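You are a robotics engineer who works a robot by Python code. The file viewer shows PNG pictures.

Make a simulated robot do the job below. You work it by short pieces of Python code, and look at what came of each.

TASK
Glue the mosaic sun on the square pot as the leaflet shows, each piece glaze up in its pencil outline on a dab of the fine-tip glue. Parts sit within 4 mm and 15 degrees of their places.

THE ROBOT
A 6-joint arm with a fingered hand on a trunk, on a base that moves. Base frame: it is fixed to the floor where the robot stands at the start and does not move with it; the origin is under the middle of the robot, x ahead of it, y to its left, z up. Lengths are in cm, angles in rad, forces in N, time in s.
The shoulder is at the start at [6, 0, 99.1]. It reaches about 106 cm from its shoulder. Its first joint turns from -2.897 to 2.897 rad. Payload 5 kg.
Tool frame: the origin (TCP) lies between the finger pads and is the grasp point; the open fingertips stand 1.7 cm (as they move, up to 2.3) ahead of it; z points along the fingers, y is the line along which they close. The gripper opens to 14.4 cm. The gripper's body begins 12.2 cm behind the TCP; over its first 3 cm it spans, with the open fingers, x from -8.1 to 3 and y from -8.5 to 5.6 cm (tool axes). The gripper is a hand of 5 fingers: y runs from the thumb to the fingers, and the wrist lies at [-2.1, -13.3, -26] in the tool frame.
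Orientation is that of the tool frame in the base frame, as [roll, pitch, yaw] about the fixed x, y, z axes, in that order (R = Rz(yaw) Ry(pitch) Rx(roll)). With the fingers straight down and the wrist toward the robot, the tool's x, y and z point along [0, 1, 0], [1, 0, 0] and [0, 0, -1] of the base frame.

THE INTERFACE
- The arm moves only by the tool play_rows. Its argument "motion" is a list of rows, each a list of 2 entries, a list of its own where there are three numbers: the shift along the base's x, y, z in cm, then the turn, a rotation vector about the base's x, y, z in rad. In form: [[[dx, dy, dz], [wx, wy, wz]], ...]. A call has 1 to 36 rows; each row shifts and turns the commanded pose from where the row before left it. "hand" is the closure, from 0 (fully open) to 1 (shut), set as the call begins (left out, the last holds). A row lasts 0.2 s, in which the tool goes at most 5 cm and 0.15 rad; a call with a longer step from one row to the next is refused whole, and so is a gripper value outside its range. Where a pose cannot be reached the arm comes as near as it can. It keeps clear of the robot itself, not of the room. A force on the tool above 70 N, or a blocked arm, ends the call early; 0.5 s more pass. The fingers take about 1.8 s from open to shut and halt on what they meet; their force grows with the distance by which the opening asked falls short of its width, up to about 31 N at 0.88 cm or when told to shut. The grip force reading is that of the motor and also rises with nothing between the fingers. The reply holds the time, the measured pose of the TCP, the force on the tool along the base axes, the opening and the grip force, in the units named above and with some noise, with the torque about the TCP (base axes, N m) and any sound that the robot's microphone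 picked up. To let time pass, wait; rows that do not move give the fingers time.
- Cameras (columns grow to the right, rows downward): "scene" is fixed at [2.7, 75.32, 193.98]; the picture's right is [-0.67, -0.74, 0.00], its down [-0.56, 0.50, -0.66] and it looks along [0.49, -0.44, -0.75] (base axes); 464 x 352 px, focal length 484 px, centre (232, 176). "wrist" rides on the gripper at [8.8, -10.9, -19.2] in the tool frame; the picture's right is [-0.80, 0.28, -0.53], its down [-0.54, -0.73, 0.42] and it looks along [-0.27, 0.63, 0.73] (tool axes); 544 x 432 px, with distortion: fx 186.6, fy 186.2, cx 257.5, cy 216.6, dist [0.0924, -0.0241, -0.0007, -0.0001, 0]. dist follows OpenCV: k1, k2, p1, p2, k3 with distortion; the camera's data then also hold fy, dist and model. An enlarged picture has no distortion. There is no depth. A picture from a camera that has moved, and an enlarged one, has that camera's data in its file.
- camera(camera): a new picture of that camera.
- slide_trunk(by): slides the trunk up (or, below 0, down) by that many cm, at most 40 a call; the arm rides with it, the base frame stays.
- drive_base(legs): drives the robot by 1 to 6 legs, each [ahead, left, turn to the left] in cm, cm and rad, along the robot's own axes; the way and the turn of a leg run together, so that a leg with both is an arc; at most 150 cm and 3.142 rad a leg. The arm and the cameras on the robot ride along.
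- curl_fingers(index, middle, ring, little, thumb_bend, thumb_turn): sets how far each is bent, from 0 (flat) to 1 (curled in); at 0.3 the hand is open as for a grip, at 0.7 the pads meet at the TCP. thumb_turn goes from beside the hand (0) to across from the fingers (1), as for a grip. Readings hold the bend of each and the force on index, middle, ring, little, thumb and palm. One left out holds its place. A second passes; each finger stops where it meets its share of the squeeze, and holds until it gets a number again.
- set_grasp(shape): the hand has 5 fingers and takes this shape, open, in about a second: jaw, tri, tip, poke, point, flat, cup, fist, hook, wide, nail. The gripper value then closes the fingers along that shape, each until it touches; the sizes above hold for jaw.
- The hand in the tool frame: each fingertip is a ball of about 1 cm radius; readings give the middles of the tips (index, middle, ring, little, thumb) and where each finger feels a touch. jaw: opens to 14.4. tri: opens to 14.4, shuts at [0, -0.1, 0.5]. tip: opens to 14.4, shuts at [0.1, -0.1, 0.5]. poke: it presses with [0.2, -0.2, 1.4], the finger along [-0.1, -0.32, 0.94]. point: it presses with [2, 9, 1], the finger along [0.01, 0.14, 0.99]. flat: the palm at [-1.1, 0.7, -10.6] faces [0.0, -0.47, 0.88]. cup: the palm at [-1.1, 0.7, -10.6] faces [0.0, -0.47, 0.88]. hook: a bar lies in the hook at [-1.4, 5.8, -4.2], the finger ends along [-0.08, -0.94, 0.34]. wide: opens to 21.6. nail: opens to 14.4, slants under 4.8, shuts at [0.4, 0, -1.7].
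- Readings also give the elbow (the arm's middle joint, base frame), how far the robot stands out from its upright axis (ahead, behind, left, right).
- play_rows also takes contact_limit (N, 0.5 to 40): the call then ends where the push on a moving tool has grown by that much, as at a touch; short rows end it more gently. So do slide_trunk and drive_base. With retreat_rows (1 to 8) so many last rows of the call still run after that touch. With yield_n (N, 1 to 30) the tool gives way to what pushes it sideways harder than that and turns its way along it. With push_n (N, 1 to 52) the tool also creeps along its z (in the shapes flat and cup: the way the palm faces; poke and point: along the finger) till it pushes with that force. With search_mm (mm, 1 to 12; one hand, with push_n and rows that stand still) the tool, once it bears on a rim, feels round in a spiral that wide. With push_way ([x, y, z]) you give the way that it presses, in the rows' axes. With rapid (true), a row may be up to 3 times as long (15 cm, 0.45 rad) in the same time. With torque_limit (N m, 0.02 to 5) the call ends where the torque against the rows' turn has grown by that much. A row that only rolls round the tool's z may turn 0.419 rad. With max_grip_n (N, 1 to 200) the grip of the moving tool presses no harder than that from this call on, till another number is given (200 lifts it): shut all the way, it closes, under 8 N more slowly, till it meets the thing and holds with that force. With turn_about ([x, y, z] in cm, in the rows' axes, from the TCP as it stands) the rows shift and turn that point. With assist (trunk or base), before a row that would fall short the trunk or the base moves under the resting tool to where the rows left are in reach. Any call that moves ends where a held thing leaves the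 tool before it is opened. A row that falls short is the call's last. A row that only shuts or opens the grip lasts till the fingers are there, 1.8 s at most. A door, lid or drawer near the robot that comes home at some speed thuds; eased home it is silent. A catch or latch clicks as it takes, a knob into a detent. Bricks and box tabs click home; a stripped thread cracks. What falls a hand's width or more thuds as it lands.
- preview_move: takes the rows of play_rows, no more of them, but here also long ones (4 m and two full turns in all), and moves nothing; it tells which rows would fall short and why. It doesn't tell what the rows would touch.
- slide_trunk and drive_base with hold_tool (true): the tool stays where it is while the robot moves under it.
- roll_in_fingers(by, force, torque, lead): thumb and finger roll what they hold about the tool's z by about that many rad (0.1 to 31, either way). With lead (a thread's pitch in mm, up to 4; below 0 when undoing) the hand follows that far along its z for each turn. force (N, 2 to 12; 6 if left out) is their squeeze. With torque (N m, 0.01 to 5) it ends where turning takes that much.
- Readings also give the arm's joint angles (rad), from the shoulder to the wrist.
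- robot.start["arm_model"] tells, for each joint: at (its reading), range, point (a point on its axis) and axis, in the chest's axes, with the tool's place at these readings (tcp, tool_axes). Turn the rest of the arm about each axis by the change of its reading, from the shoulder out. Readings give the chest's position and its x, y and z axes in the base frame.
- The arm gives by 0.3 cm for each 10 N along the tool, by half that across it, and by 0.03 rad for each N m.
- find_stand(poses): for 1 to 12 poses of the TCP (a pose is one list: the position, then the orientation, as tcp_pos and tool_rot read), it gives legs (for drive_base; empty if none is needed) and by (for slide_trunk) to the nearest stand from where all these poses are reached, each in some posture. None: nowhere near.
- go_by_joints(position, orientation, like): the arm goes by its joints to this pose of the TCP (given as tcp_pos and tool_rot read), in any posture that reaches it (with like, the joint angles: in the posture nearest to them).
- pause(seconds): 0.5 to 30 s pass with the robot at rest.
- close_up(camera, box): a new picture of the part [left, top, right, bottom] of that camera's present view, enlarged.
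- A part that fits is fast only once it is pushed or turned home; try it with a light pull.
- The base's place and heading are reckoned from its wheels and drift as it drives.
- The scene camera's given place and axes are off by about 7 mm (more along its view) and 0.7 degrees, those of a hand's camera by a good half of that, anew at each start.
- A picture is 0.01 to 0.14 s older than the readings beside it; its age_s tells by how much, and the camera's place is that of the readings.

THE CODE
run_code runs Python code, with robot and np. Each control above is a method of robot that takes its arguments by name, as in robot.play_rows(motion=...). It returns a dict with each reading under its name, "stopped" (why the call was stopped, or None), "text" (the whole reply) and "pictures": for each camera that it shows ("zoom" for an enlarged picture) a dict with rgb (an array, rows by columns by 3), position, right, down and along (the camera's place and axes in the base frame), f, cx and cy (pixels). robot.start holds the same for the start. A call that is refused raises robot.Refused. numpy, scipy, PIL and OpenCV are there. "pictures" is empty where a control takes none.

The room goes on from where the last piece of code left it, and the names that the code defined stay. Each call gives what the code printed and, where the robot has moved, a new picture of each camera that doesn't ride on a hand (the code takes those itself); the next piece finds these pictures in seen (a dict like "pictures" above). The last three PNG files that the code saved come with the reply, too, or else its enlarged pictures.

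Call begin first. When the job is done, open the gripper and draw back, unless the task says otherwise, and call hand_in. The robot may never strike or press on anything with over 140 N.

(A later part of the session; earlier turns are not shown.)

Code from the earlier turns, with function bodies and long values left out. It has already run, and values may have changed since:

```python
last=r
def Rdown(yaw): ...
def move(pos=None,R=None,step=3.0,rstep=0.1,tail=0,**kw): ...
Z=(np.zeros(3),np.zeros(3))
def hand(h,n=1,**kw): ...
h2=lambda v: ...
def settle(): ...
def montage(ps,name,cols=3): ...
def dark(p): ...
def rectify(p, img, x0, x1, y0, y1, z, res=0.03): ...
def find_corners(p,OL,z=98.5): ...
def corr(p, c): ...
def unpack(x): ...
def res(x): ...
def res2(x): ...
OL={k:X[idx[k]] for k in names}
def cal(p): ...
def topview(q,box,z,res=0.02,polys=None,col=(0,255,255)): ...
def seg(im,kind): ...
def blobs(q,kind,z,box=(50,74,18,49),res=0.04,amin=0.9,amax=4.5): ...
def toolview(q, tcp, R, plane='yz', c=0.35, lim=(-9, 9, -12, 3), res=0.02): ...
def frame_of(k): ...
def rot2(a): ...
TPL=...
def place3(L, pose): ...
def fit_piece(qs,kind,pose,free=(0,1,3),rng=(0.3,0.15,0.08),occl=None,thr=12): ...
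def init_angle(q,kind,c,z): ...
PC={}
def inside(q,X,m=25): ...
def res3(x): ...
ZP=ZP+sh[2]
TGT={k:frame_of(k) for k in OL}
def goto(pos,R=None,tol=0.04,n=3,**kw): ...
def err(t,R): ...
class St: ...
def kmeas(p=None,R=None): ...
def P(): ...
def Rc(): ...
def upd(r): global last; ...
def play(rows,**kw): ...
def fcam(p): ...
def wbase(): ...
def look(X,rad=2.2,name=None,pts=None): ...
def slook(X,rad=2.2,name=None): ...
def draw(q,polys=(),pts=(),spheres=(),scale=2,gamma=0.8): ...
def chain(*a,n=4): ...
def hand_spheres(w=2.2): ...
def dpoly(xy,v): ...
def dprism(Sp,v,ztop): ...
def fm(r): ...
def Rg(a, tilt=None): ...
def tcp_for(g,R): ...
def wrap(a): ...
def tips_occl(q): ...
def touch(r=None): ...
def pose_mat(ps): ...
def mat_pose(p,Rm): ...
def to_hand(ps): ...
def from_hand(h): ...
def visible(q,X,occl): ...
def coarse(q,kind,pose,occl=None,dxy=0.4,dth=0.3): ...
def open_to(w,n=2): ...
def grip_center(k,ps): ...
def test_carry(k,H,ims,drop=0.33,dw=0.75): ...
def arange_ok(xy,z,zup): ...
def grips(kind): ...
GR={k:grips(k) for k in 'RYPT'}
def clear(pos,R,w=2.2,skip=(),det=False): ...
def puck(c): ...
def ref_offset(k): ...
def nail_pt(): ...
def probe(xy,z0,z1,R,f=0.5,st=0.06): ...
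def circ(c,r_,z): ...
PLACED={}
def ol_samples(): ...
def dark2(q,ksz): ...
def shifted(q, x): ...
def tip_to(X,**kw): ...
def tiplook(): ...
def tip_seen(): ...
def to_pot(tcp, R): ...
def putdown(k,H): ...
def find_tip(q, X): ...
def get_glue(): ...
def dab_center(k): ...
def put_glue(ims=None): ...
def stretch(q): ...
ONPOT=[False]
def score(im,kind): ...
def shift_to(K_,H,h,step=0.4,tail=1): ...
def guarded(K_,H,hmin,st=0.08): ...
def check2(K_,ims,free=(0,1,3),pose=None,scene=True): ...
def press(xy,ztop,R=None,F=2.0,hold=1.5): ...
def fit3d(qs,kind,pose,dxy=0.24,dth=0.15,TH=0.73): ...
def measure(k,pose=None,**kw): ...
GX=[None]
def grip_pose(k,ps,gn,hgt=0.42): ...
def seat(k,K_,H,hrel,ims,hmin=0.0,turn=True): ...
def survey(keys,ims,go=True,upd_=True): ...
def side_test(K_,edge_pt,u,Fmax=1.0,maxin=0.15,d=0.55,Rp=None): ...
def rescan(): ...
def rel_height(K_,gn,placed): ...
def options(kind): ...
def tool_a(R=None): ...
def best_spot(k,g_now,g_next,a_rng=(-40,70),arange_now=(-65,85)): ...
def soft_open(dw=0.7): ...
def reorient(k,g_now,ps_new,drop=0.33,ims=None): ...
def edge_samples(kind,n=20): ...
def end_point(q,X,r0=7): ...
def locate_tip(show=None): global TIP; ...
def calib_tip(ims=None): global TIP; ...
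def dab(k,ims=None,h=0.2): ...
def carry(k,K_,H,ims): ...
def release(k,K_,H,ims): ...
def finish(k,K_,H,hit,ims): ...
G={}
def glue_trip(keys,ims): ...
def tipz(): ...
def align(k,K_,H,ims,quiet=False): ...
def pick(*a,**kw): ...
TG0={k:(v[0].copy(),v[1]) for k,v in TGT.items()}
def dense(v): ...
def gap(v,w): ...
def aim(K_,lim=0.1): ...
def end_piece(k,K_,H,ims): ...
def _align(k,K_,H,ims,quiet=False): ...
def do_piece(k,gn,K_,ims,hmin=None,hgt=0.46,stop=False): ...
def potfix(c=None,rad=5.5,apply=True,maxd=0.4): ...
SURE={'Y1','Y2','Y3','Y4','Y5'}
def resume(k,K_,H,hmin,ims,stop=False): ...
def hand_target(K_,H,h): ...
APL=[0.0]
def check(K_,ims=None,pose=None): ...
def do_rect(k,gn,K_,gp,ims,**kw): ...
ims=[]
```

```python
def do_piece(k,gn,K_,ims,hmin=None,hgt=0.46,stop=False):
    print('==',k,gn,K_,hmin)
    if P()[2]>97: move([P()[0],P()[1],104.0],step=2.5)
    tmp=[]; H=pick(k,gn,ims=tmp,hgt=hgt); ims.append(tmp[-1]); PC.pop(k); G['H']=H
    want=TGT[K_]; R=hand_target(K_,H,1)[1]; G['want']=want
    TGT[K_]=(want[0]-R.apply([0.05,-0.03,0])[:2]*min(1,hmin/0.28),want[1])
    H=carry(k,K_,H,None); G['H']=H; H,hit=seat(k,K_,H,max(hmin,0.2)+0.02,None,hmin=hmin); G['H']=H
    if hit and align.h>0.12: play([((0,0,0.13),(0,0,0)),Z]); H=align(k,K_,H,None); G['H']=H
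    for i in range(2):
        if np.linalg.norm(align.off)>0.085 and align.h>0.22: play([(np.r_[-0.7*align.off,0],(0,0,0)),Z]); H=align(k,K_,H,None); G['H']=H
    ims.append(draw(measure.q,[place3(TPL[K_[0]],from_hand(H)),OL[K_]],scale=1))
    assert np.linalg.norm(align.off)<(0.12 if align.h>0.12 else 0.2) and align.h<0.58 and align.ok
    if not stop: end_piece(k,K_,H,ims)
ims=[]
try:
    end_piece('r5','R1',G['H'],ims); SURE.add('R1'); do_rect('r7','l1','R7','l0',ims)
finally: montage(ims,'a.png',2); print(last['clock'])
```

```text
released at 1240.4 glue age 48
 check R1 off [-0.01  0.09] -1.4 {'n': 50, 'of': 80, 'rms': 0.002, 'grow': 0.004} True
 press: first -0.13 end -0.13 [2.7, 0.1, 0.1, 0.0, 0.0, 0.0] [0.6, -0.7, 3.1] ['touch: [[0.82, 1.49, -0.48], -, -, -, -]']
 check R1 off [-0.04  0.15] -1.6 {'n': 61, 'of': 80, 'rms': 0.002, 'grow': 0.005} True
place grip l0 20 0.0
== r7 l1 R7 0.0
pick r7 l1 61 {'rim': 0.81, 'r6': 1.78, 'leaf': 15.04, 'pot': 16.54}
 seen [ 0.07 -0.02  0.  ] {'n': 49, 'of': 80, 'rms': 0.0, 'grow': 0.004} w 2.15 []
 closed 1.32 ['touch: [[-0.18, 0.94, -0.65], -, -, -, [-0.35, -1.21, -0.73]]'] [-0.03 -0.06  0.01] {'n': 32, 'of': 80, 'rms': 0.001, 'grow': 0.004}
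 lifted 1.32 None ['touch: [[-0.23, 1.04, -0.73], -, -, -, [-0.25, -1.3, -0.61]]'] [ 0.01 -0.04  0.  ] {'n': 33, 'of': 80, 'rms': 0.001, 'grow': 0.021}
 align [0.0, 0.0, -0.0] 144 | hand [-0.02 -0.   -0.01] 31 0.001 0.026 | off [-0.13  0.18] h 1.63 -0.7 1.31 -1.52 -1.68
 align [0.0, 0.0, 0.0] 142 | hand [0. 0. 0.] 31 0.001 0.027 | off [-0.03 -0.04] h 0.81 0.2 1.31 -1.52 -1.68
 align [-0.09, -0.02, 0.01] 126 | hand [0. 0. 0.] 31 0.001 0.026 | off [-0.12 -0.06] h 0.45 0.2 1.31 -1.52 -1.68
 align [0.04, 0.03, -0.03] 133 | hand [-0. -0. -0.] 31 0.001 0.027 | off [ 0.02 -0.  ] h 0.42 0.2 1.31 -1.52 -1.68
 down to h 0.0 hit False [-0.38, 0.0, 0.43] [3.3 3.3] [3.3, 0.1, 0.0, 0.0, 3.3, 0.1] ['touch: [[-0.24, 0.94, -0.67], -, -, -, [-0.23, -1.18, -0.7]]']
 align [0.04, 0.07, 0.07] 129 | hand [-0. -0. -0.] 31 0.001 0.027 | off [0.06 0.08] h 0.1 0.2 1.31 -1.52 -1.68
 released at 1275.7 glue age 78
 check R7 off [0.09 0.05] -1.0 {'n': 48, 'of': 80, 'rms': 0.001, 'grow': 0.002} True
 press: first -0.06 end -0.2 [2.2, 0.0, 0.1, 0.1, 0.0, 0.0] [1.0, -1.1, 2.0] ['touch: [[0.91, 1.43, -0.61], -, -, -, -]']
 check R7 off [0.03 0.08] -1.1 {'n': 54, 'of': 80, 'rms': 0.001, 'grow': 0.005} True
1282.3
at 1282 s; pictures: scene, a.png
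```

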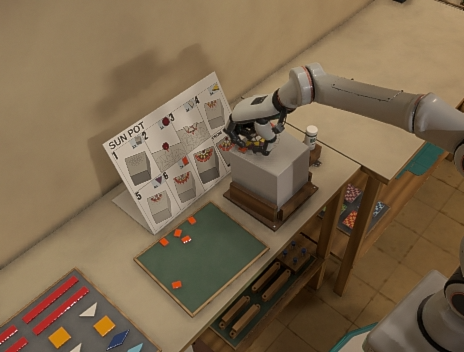

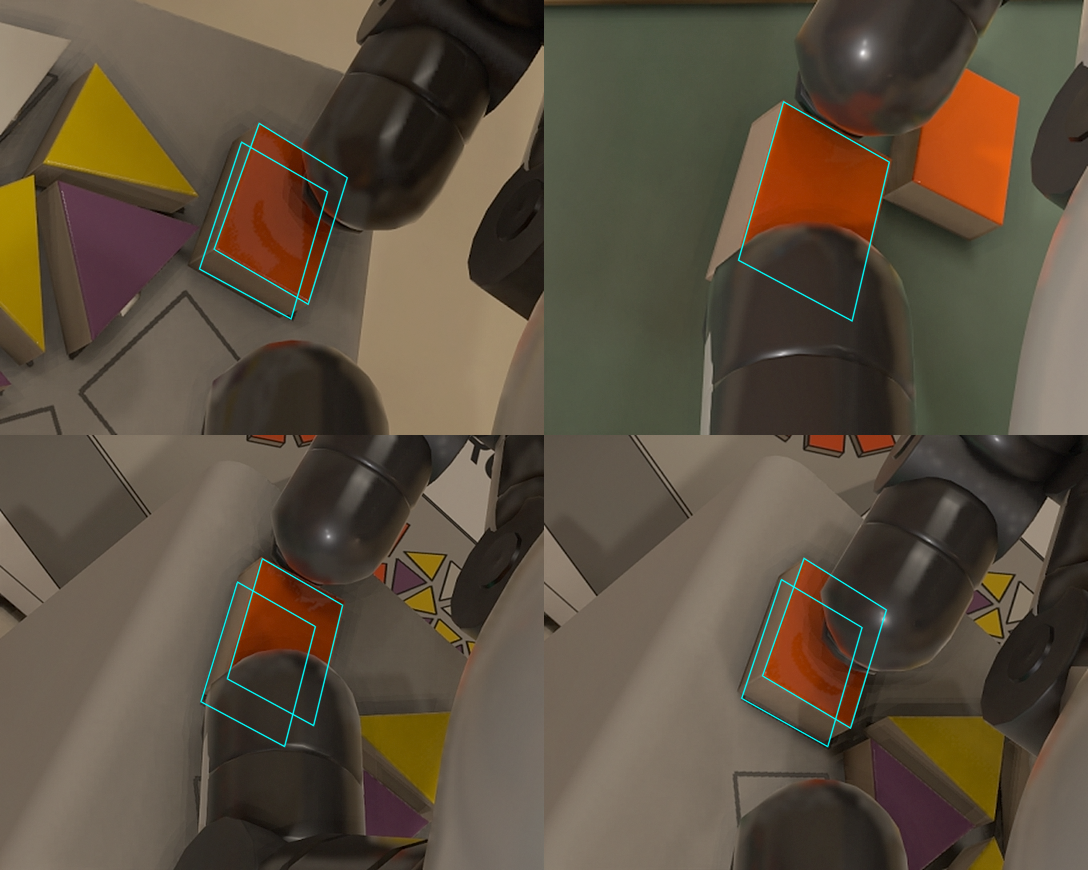

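```python
ims=[]
try:
    glue_trip(['R3','R5'],ims); do_rect('r4','l1','R3','l1',ims)
finally: montage(ims,'a.png',3); print(last['clock'])
```

```text
bottle 2.86 [1.7, 1.5, 0.0, 0.0, 2.9, 0.0] ['touch: [[0.74, 1.48, 0.64], [-0.92, 1.74, 0.64], -, -, [-0.12, -1.71, 0.43]]']
 weight [-0.42, 0.12, -0.18] 2.7
 tip [0.11 0.19 8.19] both
 dab R3 [array([-0.02, -0.08]), array([ 0.01, -0.07]), array([-0.03, -0.03])] [0.06 0.05 0.24] 1305.3
 dab R5 [array([ 0.04, -0.  ]), array([-0.02,  0.05]), array([ 0.02, -0.04])] [-0.02 -0.02  0.28] 1309.0
!! stopped in row 8: the force on the tool changed by as much as was asked; the commanded pose now lies on the row's line, as far along as the tool got []
 seat [ 68.71 -16.33  89.87] stopped in row 8: the force on the tool changed by as much as was asked; the commanded pose now lies on the row's line, as far along as the tool got [-0.32, 0.42, 0.77] [0.4, 0.8, 1.3]
place grip l1 -58 0.0
== r4 l1 R3 0.0
pick r4 l1 82 {'r2': 1.29, 'r3': 1.35, 'r1': 2.94, 'leaf': 3.43}
 seen [0.11 0.02 0.  ] {'n': 49, 'of': 80, 'rms': 0.001, 'grow': 0.009} w 2.28 []
 closed 1.38 ['touch: [[-0.22, 0.88, -0.73], -, -, -, [-0.27, -1.27, -0.75]]'] [ 0.   -0.01  0.03] {'n': 39, 'of': 80, 'rms': 0.002, 'grow': 0.009}
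 lifted 1.38 None ['touch: [[-0.28, 0.87, -0.72], -, -, -, [-0.33, -1.27, -0.74]]'] [ 0. -0.  0.] {'n': 40, 'of': 80, 'rms': 0.001, 'grow': 0.015}
 align [0.01, -0.02, 0.05] 350 | hand [ 0.05 -0.   -0.03] 38 0.001 0.021 | off [0.12 0.03] h 1.7 -1.5 1.41 -1.66 -1.74
 align [-0.01, 0.1, -0.04] 318 | hand [-0. -0.  0.] 38 0.001 0.02 | off [-0.01  0.09] h 0.78 0.1 1.41 -1.66 -1.74
 align [-0.02, 0.05, -0.01] 314 | hand [ 0. -0. -0.] 38 0.001 0.019 | off [-0.03  0.08] h 0.43 0.1 1.41 -1.66 -1.74
 down to h 0.0 hit False [0.29, -0.07, 0.06] [3.8 3.9] [4.0, 0.1, 0.0, 0.1, 4.1, 0.0] ['touch: [[-0.21, 0.93, -0.65], -, -, -, [-0.18, -1.2, -0.76]]']
 align [0.01, 0.08, -0.0] 306 | hand [-0. -0.  0.] 38 0.002 0.019 | off [0.02 0.16] h 0.01 0.1 1.41 -1.66 -1.74
 released at 1354.7 glue age 49
 check R3 off [0.03 0.13] -1.2 {'n': 52, 'of': 80, 'rms': 0.002, 'grow': 0.001} True
 press: first -0.2 end -0.41 [4.0, 0.0, 0.0, 0.0, 0.1, 0.1] [0.1, -0.4, 4.0] ['touch: [[0.9, 1.5, -0.62], -, -, -, -]']
 check R3 off [0.03 0.18] -1.3 {'n': 55, 'of': 80, 'rms': 0.002, 'grow': 0.004} True
1364.0
at 1364 s; pictures: scene, a.png
```

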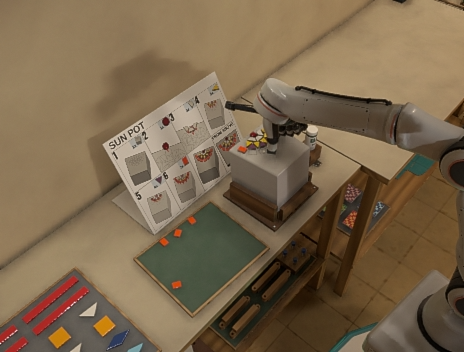

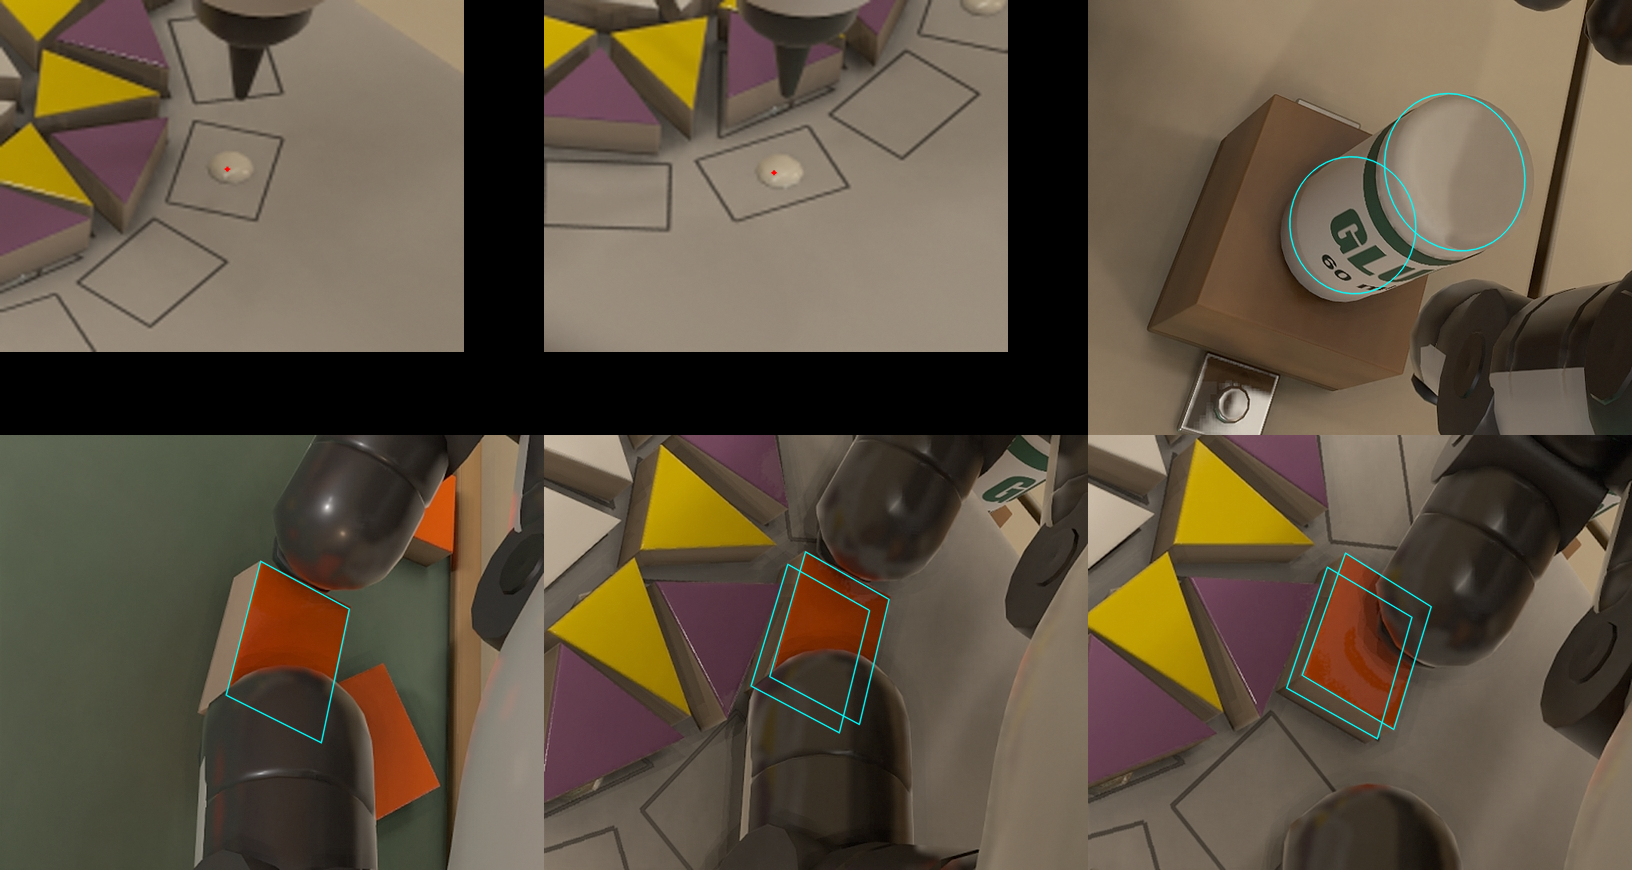

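```python
ims=[]
try: do_rect('r1','l1','R5','l0',ims)
finally: montage(ims,'a.png',3); print(last['clock'])
```

```text
place grip l0 71 0.0
== r1 l1 R5 0.0
pick r1 l1 -6 {'rim': 0.16, 'leaf': 0.77, 'r3': 3.17, 'cradle': 6.49}
 seen [ 0.03 -0.12  0.  ] {'n': 51, 'of': 80, 'rms': 0.002, 'grow': 0.004} w 2.15 []
 closed 1.43 ['touch: [[-0.18, 1.03, -0.81], -, -, -, [0.08, -1.25, -0.78]]'] [0.04 0.   0.01] {'n': 33, 'of': 80, 'rms': 0.001, 'grow': 0.01}
 lifted 1.39 None ['touch: [[-0.24, 0.96, -0.67], -, -, -, [-0.15, -1.15, -0.76]]'] [-0.08  0.03  0.  ] {'n': 33, 'of': 80, 'rms': 0.002, 'grow': 0.031}
 align [0.01, -0.02, 0.03] 90 | hand [-0.14  0.03 -0.02] 28 0.002 0.0 | off [-0.06  0.01] h 1.56 -1.5 1.26 -1.45 -1.78
 align [0.01, 0.06, -0.0] 69 | hand [0. 0. 0.] 30 0.002 -0.0 | off [0.01 0.06] h 0.82 0.3 1.28 -1.45 -1.78
 align [0.0, -0.01, 0.01] 135 | hand [-0.03 -0.01 -0.01] 30 0.006 0.0 | off [-0.09 -0.  ] h 0.46 -0.2 1.35 -1.64 -1.68
 align [-0.0, -0.02, 0.02] 136 | hand [ 0.  0. -0.] 30 0.006 -0.0 | off [-0.07 -0.  ] h 0.47 -0.2 1.35 -1.64 -1.68
 down to h 0.0 hit False [0.36, 0.04, 0.11] [4.2 4.3] [3.9, 0.0, 0.1, 0.1, 4.0, 0.0] ['touch: [[-0.28, 1.0, -0.72], -, -, -, [-0.17, -1.18, -0.66]]']
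 align [-0.01, -0.02, 0.03] 129 | hand [ 0.04 -0.02  0.  ] 25 0.001 0.0 | off [ 0.07 -0.01] h 0.08 -0.2 1.37 -1.53 -1.8
 released at 1390.7 glue age 82
 check R5 off [0.2  0.04] 3.1 {'n': 33, 'of': 80, 'rms': 0.011, 'grow': 0.029} True
 press: first -0.13 end -0.2 [3.5, 0.0, 0.1, 0.0, 0.0, 0.0] [-0.2, -0.7, 2.9] ['touch: [[0.93, 1.48, -0.57], -, -, -, -]']
 check R5 off [0.28 0.03] 2.2 {'n': 56, 'of': 80, 'rms': 0.002, 'grow': 0.007} True
1397.9
at 1398 s; pictures: scene, a.png
```

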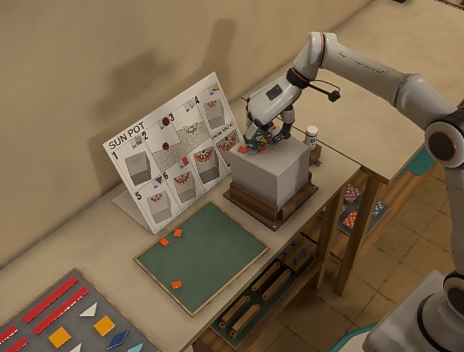

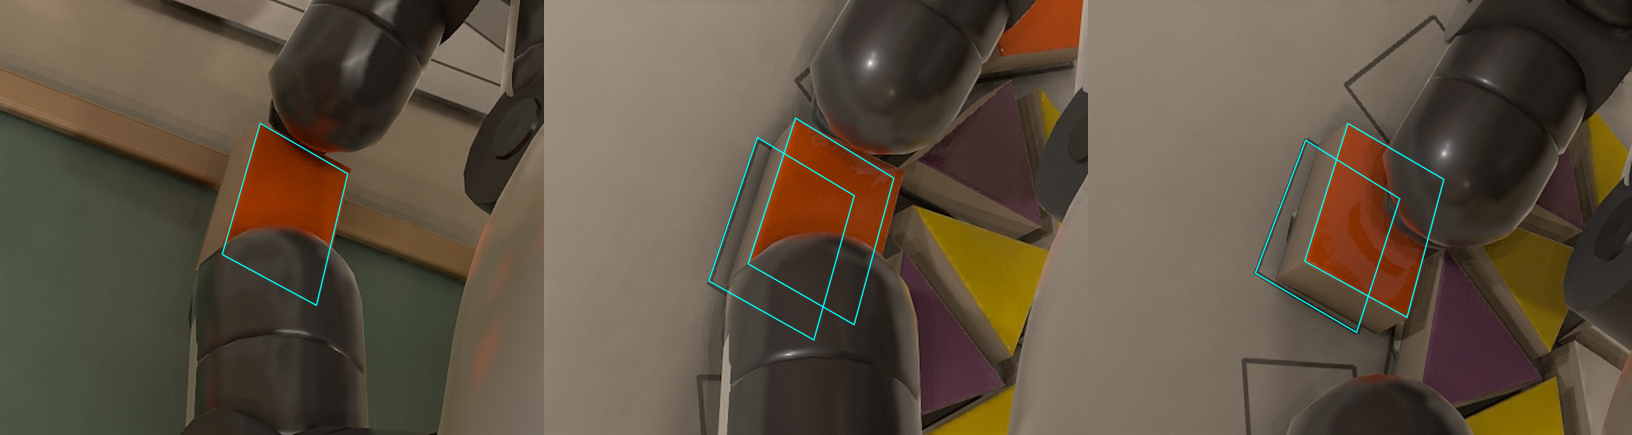

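```python
SURE.discard('R5'); SURE.discard('R3'); SURE.discard('R1'); SURE.discard('R7')
ims=[]; survey(['R1','R3','R5','R7'],ims); montage(ims,'a.png',2); SURE|={'R1','R3','R5','R7'}
for K_ in ['R1','R3','R5','R7']:
    p6,i6=fit_piece([look(PLACED[K_],2.0),slook(PLACED[K_],2.0)],'R',PLACED[K_],free=(0,1,2,3,4,5),rng=(0.12,0.08)); print(K_,(p6[:2]-TG0[K_][0]).round(2),round(p6[2]-ZP,2),p6[4:].round(3),i6)
rescan(); options('R')
for K_ in ['R2','R4','R6']: aim(K_,0.08)
```

```text
{'x': [-0.09, 0.0, -0.07], 'r': [-0.003, -0.002, -0.0], 'n': 274, 'of': 279, 'rms': 0.007, 'good': True}
R1 wrist [-0.05  0.15] -1.3 {'n': 80, 'of': 80, 'rms': 0.002, 'grow': 0.0} scene [0.01 0.18] -1.2 {'n': 80, 'of': 80, 'rms': 0.001, 'grow': -0.0}
R3 wrist [0.03 0.17] -1.1 {'n': 80, 'of': 80, 'rms': 0.001, 'grow': -0.001} scene [0.1  0.19] -1.1 {'n': 80, 'of': 80, 'rms': 0.002, 'grow': 0.0}
R5 wrist [ 0.24 -0.01] 2.3 {'n': 80, 'of': 80, 'rms': 0.001, 'grow': 0.002} scene [0.31 0.01] 2.4 {'n': 80, 'of': 80, 'rms': 0.004, 'grow': 0.002}
R7 wrist [0.02 0.09] -0.8 {'n': 80, 'of': 80, 'rms': 0.001, 'grow': 0.001} scene [0.07 0.1 ] -0.8 {'n': 80, 'of': 80, 'rms': 0.002, 'grow': 0.001}
R1 [0.02 0.12] 0.65 [ 0.002 -0.007] {'n': 120, 'of': 160, 'rms': 0.01, 'grow': 0.002}
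R3 [0.02 0.18] 0.76 [-0.003 -0.003] {'n': 120, 'of': 160, 'rms': 0.009, 'grow': -0.003}
R5 [ 0.27 -0.01] 0.68 [-0.002 -0.029] {'n': 120, 'of': 160, 'rms': 0.007, 'grow': 0.002}
R7 [0.05 0.1 ] 0.73 [-0.005  0.003] {'n': 160, 'of': 160, 'rms': 0.011, 'grow': -0.0}
r2 [ 0. -0.  0.] 80 True | r3 [ 0.  0. -0.] 80 True | r6 [-0.  0. -0.] 80 True | 
r2:  n0 90 (r3 0.04) n1 -90 (r3 0.26) l1 0 (rim 0.12)
r3:  n0 36 (rim 0.15) l1 -54 (rim 0.16)
r6:  n1 -27 (rim 0.48) l1 63 (rim 0.16)
R2:  n0 56 h=0.32/0.32 l1 -34 h=0.4/0.4
R4:  n0 5 h=0.36/0.36 l1 -85 h=0.4/0.4
R6:  n0 -46 h=0.4/0.4 l0 44 h=0.4/0.4
R2 nominal {'Y2': 0.86, 'Y1': 1.15, 'P1': 0.43, 'R1': 0.4, 'R3': 0.56} aim [0. 0.] {'Y2': 0.86, 'Y1': 1.15, 'P1': 0.43, 'R1': 0.4, 'R3': 0.56}
R4 nominal {'Y3': 0.55, 'P2': 0.16, 'P3': 0.38, 'R3': 0.33, 'R5': 0.54} aim [-0.08  0.  ] {'Y3': 0.63, 'P2': 0.24, 'P3': 0.46, 'R3': 0.37, 'R5': 0.56}
R6 nominal {'Y4': 0.69, 'Y5': 1.04, 'P4': 0.21, 'R7': 0.52, 'R5': 0.35} aim [-0.06  0.04] {'Y4': 0.74, 'Y5': 1.1, 'P4': 0.28, 'R7': 0.54, 'R5': 0.37}
at 1402 s; pictures: scene, a.png
```

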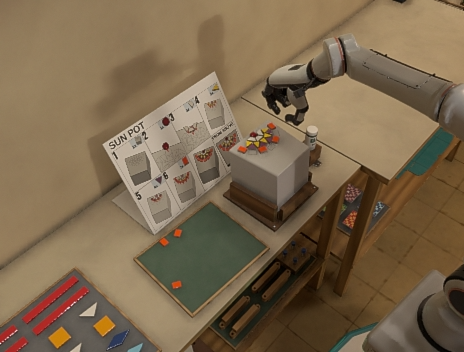

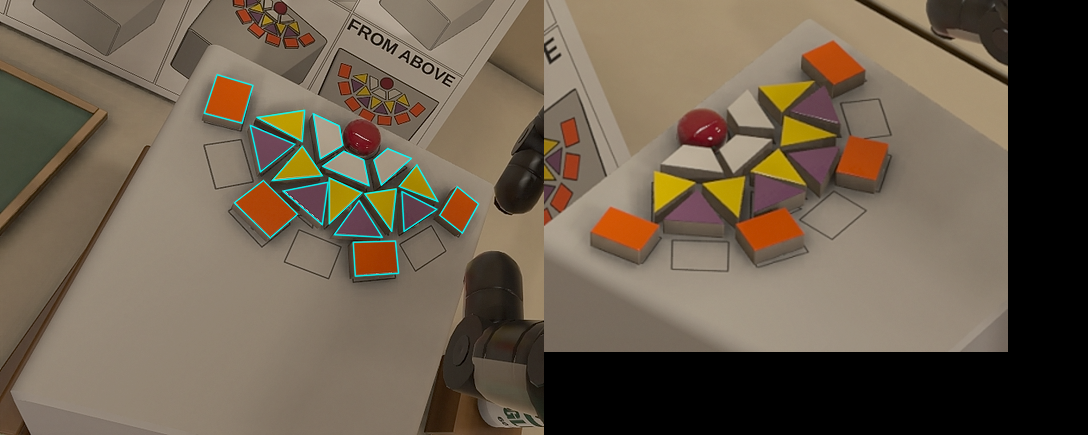

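```python
upd(robot.set_grasp(shape='poke')); hand(1.0,5,max_grip_n=4); settle(); print(last['fingertips'][0])
def free_ball(K_,e,u,d=0.45):
    m=9
    for s_ in (0.88,0.88+d):
        c=np.array([e-u*s_])
        for n,p in PLACED.items():
            if n!=K_: m=min(m,dpoly(c,place3(TPL[n[0]],p)[:,:2])[0][0])
    return m
def best_edge(K_):
    v=place3(TPL[K_[0]],PLACED[K_])[:,:2]; c=v.mean(0); best=[]
    for a,b in zip(v,np.roll(v,-1,0)):
        t=(b-a)/np.linalg.norm(b-a); n=np.array([-t[1],t[0]]); n*=np.sign(n@(c-a))
        for s_ in np.linspace(0.15,0.85,8): e=a+(b-a)*s_; best.append((min(free_ball(K_,e,n),1.3)-0.2*abs(s_-0.5),free_ball(K_,e,n),e,n))
    return max(best,key=lambda b:b[0])[1:]
for K_ in PLACED:
    if K_!='C': m,e,u=best_edge(K_); print(K_,round(m,2),e.round(1),u.round(2))
```

```text
[0.26, -0.04, 0.44]
T1 1.32 [74.   1.8] [-0.98 -0.19]
T3 1.4 [73.3  6.2] [-0.99 -0.15]
T2 0.25 [71.1  5. ] [-0.34 -0.94]
Y3 0.19 [70.4  2.9] [0.27 0.96]
Y2 0.22 [71.2  2.2] [-0.75 -0.66]
Y1 1.32 [73.5  0.2] [-0.83  0.55]
Y4 0.06 [70.8  5.4] [-0.88  0.47]
Y5 1.47 [72.7  7.7] [-0.67 -0.74]
P2 0.59 [68.4  2.6] [0.89 0.45]
P3 0.84 [68.4  4. ] [ 0.98 -0.2 ]
P4 1.54 [69.9  8. ] [ 0.67 -0.74]
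P1 1.35 [71.  -0.6] [0.48 0.88]
R1 2.72 [74.  -2.5] [-0.99  0.14]
R7 1.34 [70.5  9.9] [0.94 0.33]
R3 1.41 [68.7 -0.3] [-0.52  0.86]
R5 1.33 [67.4  5.1] [0.28 0.96]
at 1405 s; pictures: scene
```

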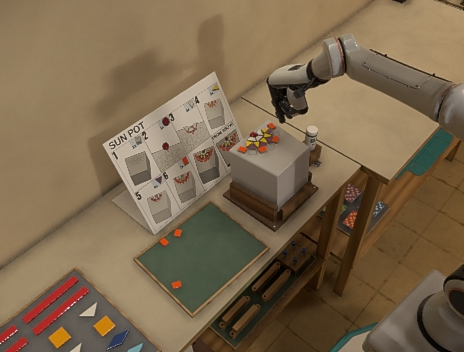

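```python
def side_test(K_,edge_pt,u,Fmax=0.7,maxin=0.12,d=0.45):
    Rp=Rdown(np.pi/2); b=np.array(last['fingertips'][0]); u=np.r_[u,0]; zc=1.2; d0=np.sqrt(1-(zc-0.72)**2)
    c=np.r_[edge_pt,ZP+zc]-u*d0
    move(c-u*d+[0,0,1.5]-Rp.apply(b),Rp,step=2,tail=1); potfix(np.array(edge_pt)+[-0.5,2],rad=5); move(c-u*d-Rc().apply(b),step=0.5,tail=1); potfix(np.array(edge_pt)+[-0.5,2],rad=5)
    log=[]
    for i in range(18):
        r=play([(u*0.04,(0,0,0)),Z]); pen=(P()+Rc().apply(b)-c)@u; log.append((round(float(pen),2),r['finger forces'][0]))
        if r['finger forces'][0]>Fmax or pen>maxin: break
    r=play([Z,Z,Z]); F=np.array(r['mean force']); print(K_,log[-4:],'along',round(-F@u,2),'up',F[2],r['finger forces'][0],touch())
    move(P()-u*0.4,step=0.2); move(P()+[0,0,1.8],step=0.9)
for K_ in ['P4','P1','T1','R5']:
    m,e,u=best_edge(K_); side_test(K_,e,u)
ims=[]; survey(['P4','P1','T1','R5'],ims,upd_=False); montage(ims,'a.png',2)
```

```text
P4 [(0.04, 0.1), (0.08, 0.2), (0.11, 0.4), (0.15, 1.5)] along 1.35 up 0.65 1.6 ['touch: [[-0.43, 0.44, 1.03], -, -, -, -]']
P1 [(-0.45, 1.0)] along 0.2 up 0.85 0.5 ['touch: [[0.7, 0.51, 1.57], -, -, -, -]']
T1 [(0.04, 0.0), (0.07, 0.1), (0.11, 0.1), (0.15, 0.1)] along 0.04 up 0.15 0.1 []
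R5 [(-0.02, 0.1), (0.02, 0.1), (0.06, 0.1), (0.1, 1.0)] along 0.91 up 0.23 1.9 ['touch: [[1.01, 0.47, 0.93], -, -, -, -]']
{'x': [-0.08, -0.13, 0.0], 'r': [-0.003, -0.002, 0.003], 'n': 397, 'of': 397, 'rms': 0.008, 'good': True}
P4 wrist [-0.14  0.1 ] -0.2 {'n': 60, 'of': 60, 'rms': 0.001, 'grow': -0.002} scene [-0.08  0.13] -0.2 {'n': 60, 'of': 60, 'rms': 0.002, 'grow': -0.0}
P1 wrist [0.01 0.04] 0.1 {'n': 60, 'of': 60, 'rms': 0.001, 'grow': -0.003} scene [0.08 0.08] 0.2 {'n': 60, 'of': 60, 'rms': 0.002, 'grow': -0.004}
T1 wrist [0.09 0.08] 5.2 {'n': 70, 'rms': 0.0, 'grow': 1.79} scene [0.14 0.11] 5.2 {'n': 84, 'rms': 0.0, 'grow': 1.09}
R5 wrist [ 0.24 -0.02] 2.4 {'n': 80, 'of': 80, 'rms': 0.0, 'grow': 0.002} scene [0.32 0.01] 2.3 {'n': 80, 'of': 80, 'rms': 0.003, 'grow': 0.002}
at 1453 s; pictures: scene, a.png
```

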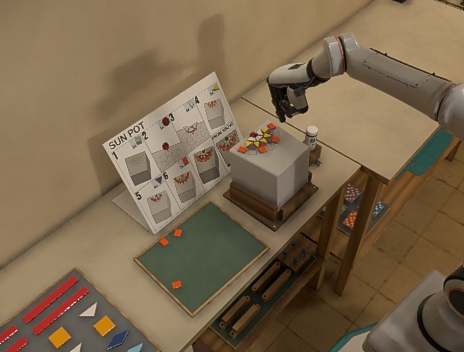

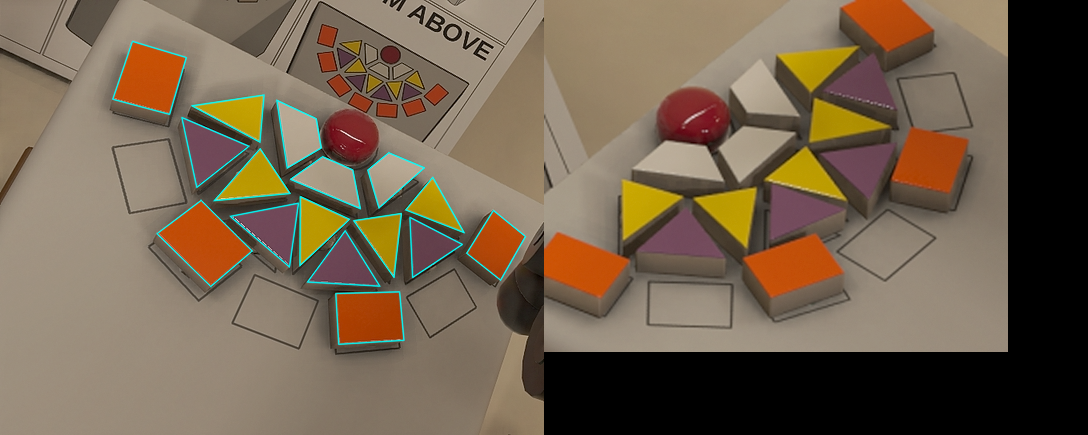

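```python
def side_test(K_,edge_pt,u,Fmax=0.7,maxin=0.3,d=0.3,zc=1.32):
    Rp=Rdown(np.pi/2); b=np.array(last['fingertips'][0]); u=np.r_[u,0]; d0=np.sqrt(1-(zc-0.72)**2)
    c=np.r_[edge_pt,ZP+zc]-u*d0
    move(c-u*d+[0,0,1.5]-Rp.apply(b),Rp,step=2,tail=1); potfix(np.array(edge_pt)+[-0.5,2],rad=5); move(c-u*d-Rc().apply(b),step=0.5,tail=1); potfix(np.array(edge_pt)+[-0.5,2],rad=5)
    log=[]
    for i in range(18):
        r=play([(u*0.04,(0,0,0)),Z]); pen=(P()+Rc().apply(b)-c)@u; log.append((round(float(pen),2),r['finger forces'][0]))
        if r['finger forces'][0]>Fmax or pen>maxin: break
    r=play([Z,Z,Z,Z]); F=np.array(r['mean force']); print(K_,log[-4:],'along',round(-F@u,2),'up',F[2],r['finger forces'][0],touch(),r['fingertips'][0])
    move(P()-u*0.4,step=0.2); move(P()+[0,0,1.8],step=0.9)
for K_ in ['P1','T1']:
    m,e,u=best_edge(K_); side_test(K_,e,u,Fmax=1.2,d=0.45 if K_=='P1' else 0.3)
ims=[]; survey(['P1','T1'],ims,upd_=False); montage(ims,'a.png',2)
```

```text
P1 [(-0.02, 0.0), (0.03, 0.0), (0.07, 0.0), (0.11, 2.3)] along 2.34 up 0.78 3.3 ['touch: [[0.71, 0.71, 1.22], -, -, -, -]'] [0.27, 0.01, 0.39]
T1 [(0.21, 0.0), (0.25, 0.0), (0.29, 0.2), (0.33, 0.2)] along 0.57 up 0.16 0.2 [] [0.33, -0.08, 0.34]
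{'x': [-0.13, -0.02, 0.0], 'r': [-0.001, -0.004, 0.004], 'n': 397, 'of': 397, 'rms': 0.008, 'good': True}
P1 wrist [0.01 0.05] 0.1 {'n': 60, 'of': 60, 'rms': 0.001, 'grow': -0.003} scene [0.09 0.08] 0.1 {'n': 60, 'of': 60, 'rms': 0.002, 'grow': -0.005}
T1 wrist [0.09 0.08] 5.2 {'n': 70, 'rms': 0.0, 'grow': 1.78} scene [0.15 0.12] 5.2 {'n': 84, 'rms': 0.0, 'grow': 1.11}
at 1478 s; pictures: scene, a.png
```

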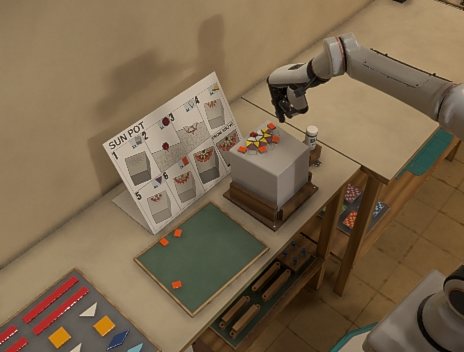

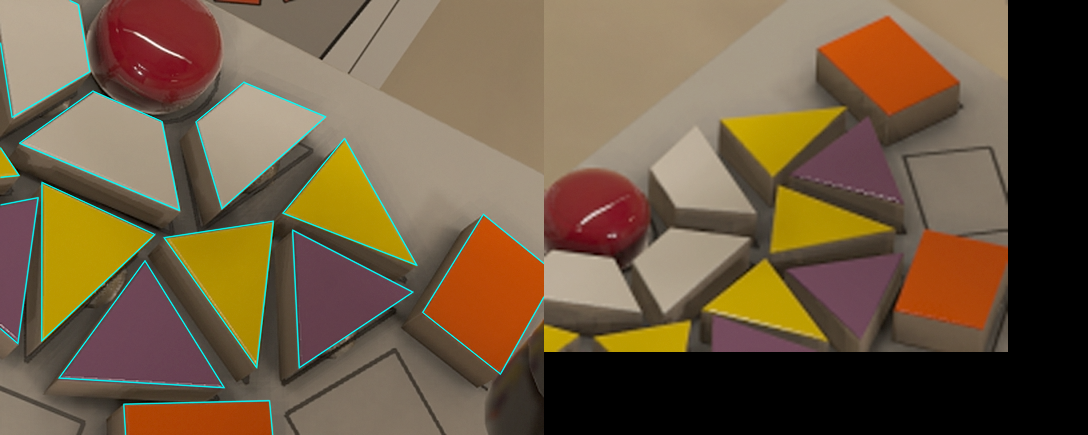

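```python
upd(robot.set_grasp(shape='nail')); hand(0.85,2)
options('R')
ims=[draw(slook([70.5,4,98.8],9),scale=1),draw(slook([67,39,81],12),scale=1)]
montage(ims,'a.png',2)
```

```text
r2:  n0 90 (r3 0.04) n1 -90 (r3 0.26) l1 0 (rim 0.12)
r3:  n0 36 (rim 0.15) l1 -54 (rim 0.16)
r6:  n1 -27 (rim 0.48) l1 63 (rim 0.16)
R2:  n0 56 h=0.32/0.32 l1 -34 h=0.4/0.4
R4:  n0 5 h=0.36/0.36 l1 -85 h=0.4/0.4
R6:  n0 -46 h=0.36/0.36 l0 44 h=0.4/0.4
at 1482 s; pictures: scene, a.png
```

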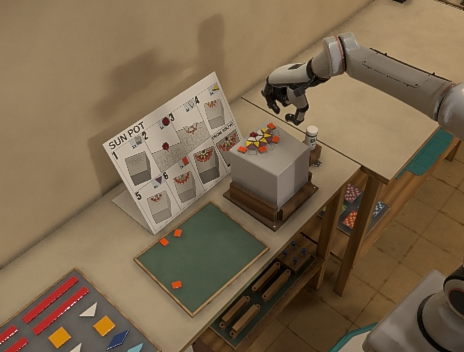

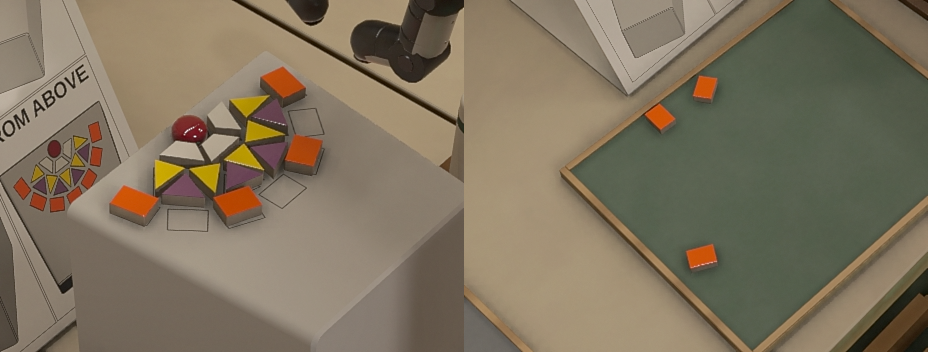

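```python
GX[0]=-0.05
try:
    options('R')
    for k,g in [('r6','n1'),('r3','n0'),('r3','l1'),('r2','n0'),('r2','l1')]:
        t,R,w=grip_pose(k,PC[k],g,0.46); print(k,g,t.round(2),w,clear(t,R,w-0.05,skip=[k]+(['r3'] if k=='r2' else [])))
finally: GX[0]=None
print(GR['R'])
```

```text
r2:  n0 90 (r3 0.04) n1 -90 (r3 0.32) l1 0 (rim 0.12)
r3:  n0 36 (rim 0.15) l1 -54 (rim 0.16)
r6:  n1 -27 (rim 0.26) l1 63 (rim 0.16)
R2:  n0 56 h=0.32/0.32 l1 -34 h=0.4/0.4
R4:  n0 5 h=0.32/0.32 l1 -85 h=0.4/0.4
R6:  n0 -46 h=0.36/0.36 l0 44 h=0.4/0.4
r6 n1 [59.38 44.14 80.52] 1.6 {'rim': 0.28, 'r2': 6.88, 'leaf': 11.67, 'cradle': 23.32}
r3 n0 [72.21 34.1  80.52] 1.6 {'rim': 0.19, 'leaf': 1.05, 'r2': 1.37, 'pot': 9.3}
r3 l1 [72.27 33.97 80.52] 2.16 {'rim': 0.2, 'r2': 0.55, 'leaf': 2.7, 'cradle': 11.83}
r2 n0 [72.24 38.82 80.52] 1.6 {'leaf': 0.7, 'rim': 1.15, 'pot': 7.81, 'r6': 10.57}
r2 l1 [72.37 38.79 80.52] 2.16 {'rim': 0.16, 'leaf': 0.16, 'r6': 7.23, 'cradle': 16.96}
{'n0': (array([0., 0.]), 0, 1.6), 'n1': (array([0., 0.]), 3.141592653589793, 1.6), 'l0': (array([0., 0.]), 1.5707963267948966, 2.16), 'l1': (array([0., 0.]), -1.5707963267948966, 2.16)}
at 1482 s; pictures: none, as the robot has not moved
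```

```python
ims=[]
try:
    glue_trip(['R4','R6'],ims); GX[0]=-0.05; do_rect('r6','n1','R4','n0',ims)
finally: GX[0]=None; montage(ims,'a.png',3); print(last['clock'])
```

```text
bottle 2.67 [1.5, 2.7, 0.1, 0.1, 3.9, 0.0] ['touch: [[0.81, 1.68, 0.59], [-0.83, 1.73, 0.58], -, -, [-0.11, -1.7, 0.51]]']
 weight [-0.25, -0.45, -0.06] 2.89
 tip [-0.   -0.    8.05] both
 dab R4 [array([0.06, 0.08]), array([0.04, 0.02]), array([0.05, 0.03])] [0.03 0.07 0.26] 1499.3
 dab R6 [array([0.11, 0.06]), array([-0.05, -0.08]), array([ 0.01, -0.09])] [0.07 0.03 0.22] 1503.8
 seat [ 68.84 -16.22  89.7 ] None [0.31, -0.25, -0.44] [-0.3, 0.5, -0.7]
place grip n0 7 0.32
== r6 n1 R4 0.24
pick r6 n1 -25 {'rim': 0.28, 'r2': 6.88, 'leaf': 11.67, 'cradle': 23.32}
 seen [-0.02 -0.18 -0.01] {'n': 47, 'of': 80, 'rms': 0.001, 'grow': 0.003} w 1.75 []
 closed 0.87 ['touch: [[-0.2, 0.71, -0.72], -, -, -, [-0.21, -0.85, -0.64]]'] [-0.06  0.09  0.01] {'n': 40, 'of': 80, 'rms': 0.006, 'grow': 0.015}
 lifted 0.81 None ['touch: [[-0.17, 0.61, -0.74], -, -, -, [-0.16, -0.88, -0.61]]'] [-0.02  0.   -0.  ] {'n': 39, 'of': 80, 'rms': 0.007, 'grow': 0.041}
 align [-0.04, 0.05, -0.0] 223 | hand [0.1  0.03 0.01] 32 0.002 0.046 | off [0.04 0.04] h 1.53 0.6 0.78 -1.49 -1.69
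 align [-0.31, 0.03, 0.03] 216 | hand [-0.  0. -0.] 30 0.002 0.044 | off [0.15 0.07] h 0.81 0.1 0.78 -1.49 -1.69
 align [-0.02, -0.07, 0.04] 203 | hand [-0.   -0.    0.01] 34 0.005 0.045 | off [ 0.03 -0.05] h 0.52 0.5 0.78 -1.49 -1.69
 down to h 0.24 hit False [-0.1, 0.54, 0.32] [4.2 4.2] [4.1, 0.1, 0.0, 0.0, 4.1, 0.0] ['touch: [[-0.11, 0.67, -0.75], -, -, -, [-0.29, -0.88, -0.66]]']
 align [0.03, 0.05, 0.01] 186 | hand [-0. -0. -0.] 39 0.003 0.048 | off [0.1  0.01] h 0.24 0.4 0.78 -1.49 -1.69
 align [-0.07, -0.1, 0.0] 195 | hand [-0.  0.  0.] 39 0.002 0.047 | off [-0.04 -0.1 ] h 0.25 0.4 0.78 -1.49 -1.69
 align [-0.02, 0.05, 0.02] 200 | hand [ 0. -0. -0.] 39 0.003 0.048 | off [-0.01  0.03] h 0.26 0.4 0.78 -1.49 -1.69
 released at 1545.1 glue age 46
 check R4 off [-0.16 -0.03] -3.2 {'n': 36, 'of': 80, 'rms': 0.001, 'grow': 0.002} True
 press: first -0.2 end -0.27 [3.2, 0.1, 0.0, 0.1, 0.1, 0.0] [1.0, 1.2, 2.7] ['touch: [[0.81, 1.23, -0.64], -, -, -, -]']
 check R4 off [-0.16 -0.04] -3.4 {'n': 56, 'of': 80, 'rms': 0.001, 'grow': 0.004} True
1552.6
at 1553 s; pictures: scene, a.png
```

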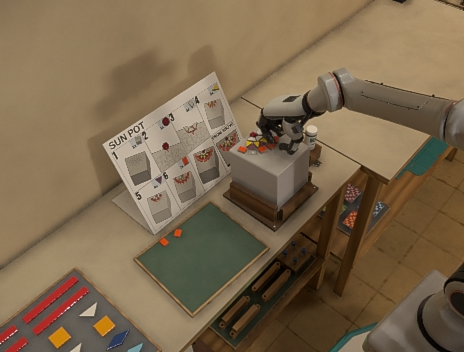

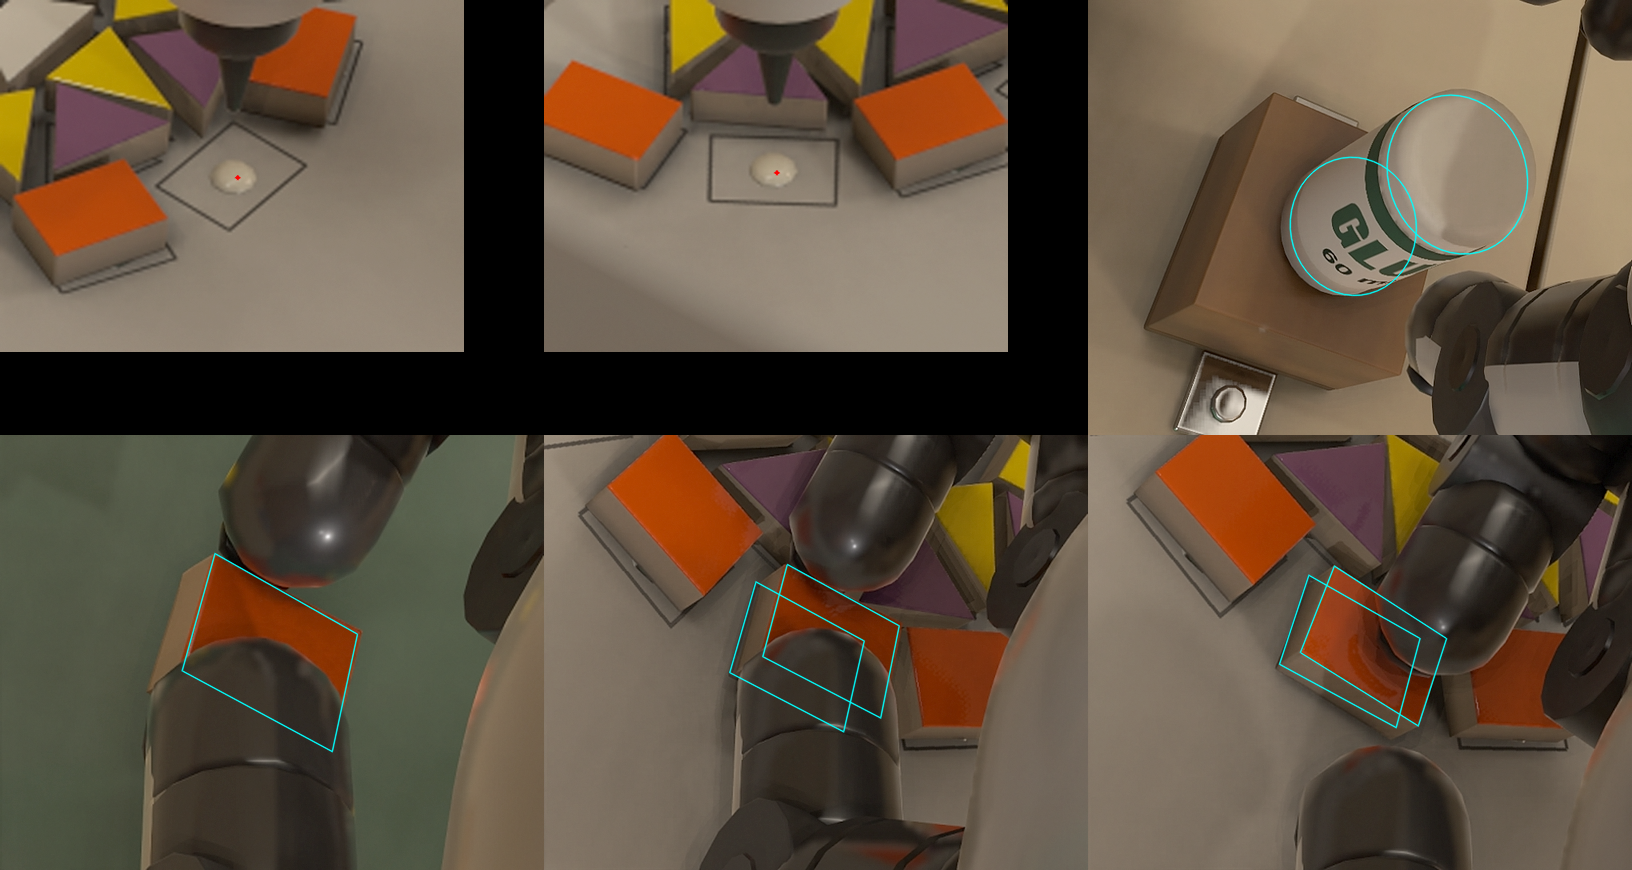

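```python
ims=[]
try:
    GX[0]=-0.05; do_rect('r3','n0','R6','n0',ims)
finally: GX[0]=None; montage(ims,'a.png',3); print(last['clock'])
```

```text
place grip n0 -44 0.36
== r3 n0 R6 0.27999999999999997
pick r3 n0 38 {'rim': 0.19, 'leaf': 1.05, 'r2': 1.37, 'pot': 9.3}
 seen [-0.01 -0.03 -0.  ] {'n': 44, 'of': 80, 'rms': 0.001, 'grow': 0.002} w 1.61 []
 closed 0.97 ['touch: [[-0.2, 0.72, -0.79], -, -, -, [-0.12, -0.95, -0.64]]'] [ 0.1   0.01 -0.01] {'n': 43, 'of': 80, 'rms': 0.008, 'grow': 0.025}
 lifted 0.97 None ['touch: [[-0.18, 0.74, -0.77], -, -, -, [-0.23, -0.91, -0.7]]'] [-0.    0.01 -0.  ] {'n': 43, 'of': 80, 'rms': 0.007, 'grow': 0.028}
 align [-0.04, 0.04, 0.02] 128 | hand [ 0.06 -0.06 -0.02] 32 0.003 0.043 | off [ 0.06 -0.02] h 1.55 -1.2 0.86 -1.52 -1.71
 align [0.03, -0.01, 0.03] 106 | hand [ 0.01 -0.01 -0.01] 28 0.002 0.042 | off [ 0.05 -0.03] h 0.93 -0.4 0.86 -1.52 -1.71
 align [0.0, 0.04, 0.01] 99 | hand [-0.  0.  0.] 35 0.003 0.042 | off [0.02 0.04] h 0.53 -0.3 0.86 -1.52 -1.71
 down to h 0.28 hit False [0.16, -0.21, -0.04] [3.7 3.8] [4.0, 0.0, 0.0, 0.0, 3.8, 0.0] ['touch: [[-0.15, 0.79, -0.57], -, -, -, [-0.18, -0.84, -0.62]]']
 align [-0.07, 0.03, -0.0] 100 | hand [-0.04  0.08  0.08] 35 0.003 0.042 | off [-0.07  0.16] h 0.32 4.3 0.75 -1.55 -1.78
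 align [0.0, 0.0, 0.0] 103 | hand [-0.  0. -0.] 35 0.003 0.042 | off [-0.02  0.04] h 0.33 4.3 0.75 -1.55 -1.78
 released at 1578.5 glue age 75
 check R6 off [-0.15 -0.03] 1.6 {'n': 35, 'of': 80, 'rms': 0.001, 'grow': 0.001} True
 press: first -0.2 end -0.34 [4.1, 0.0, 0.0, 0.0, 0.1, 0.1] [-0.5, 1.3, 3.5] ['touch: [[0.92, 1.19, -0.56], -, -, -, -]']
 check R6 off [-0.15 -0.04] 1.3 {'n': 58, 'of': 80, 'rms': 0.001, 'grow': 0.004} True
1587.2
at 1587 s; pictures: scene, a.png
```

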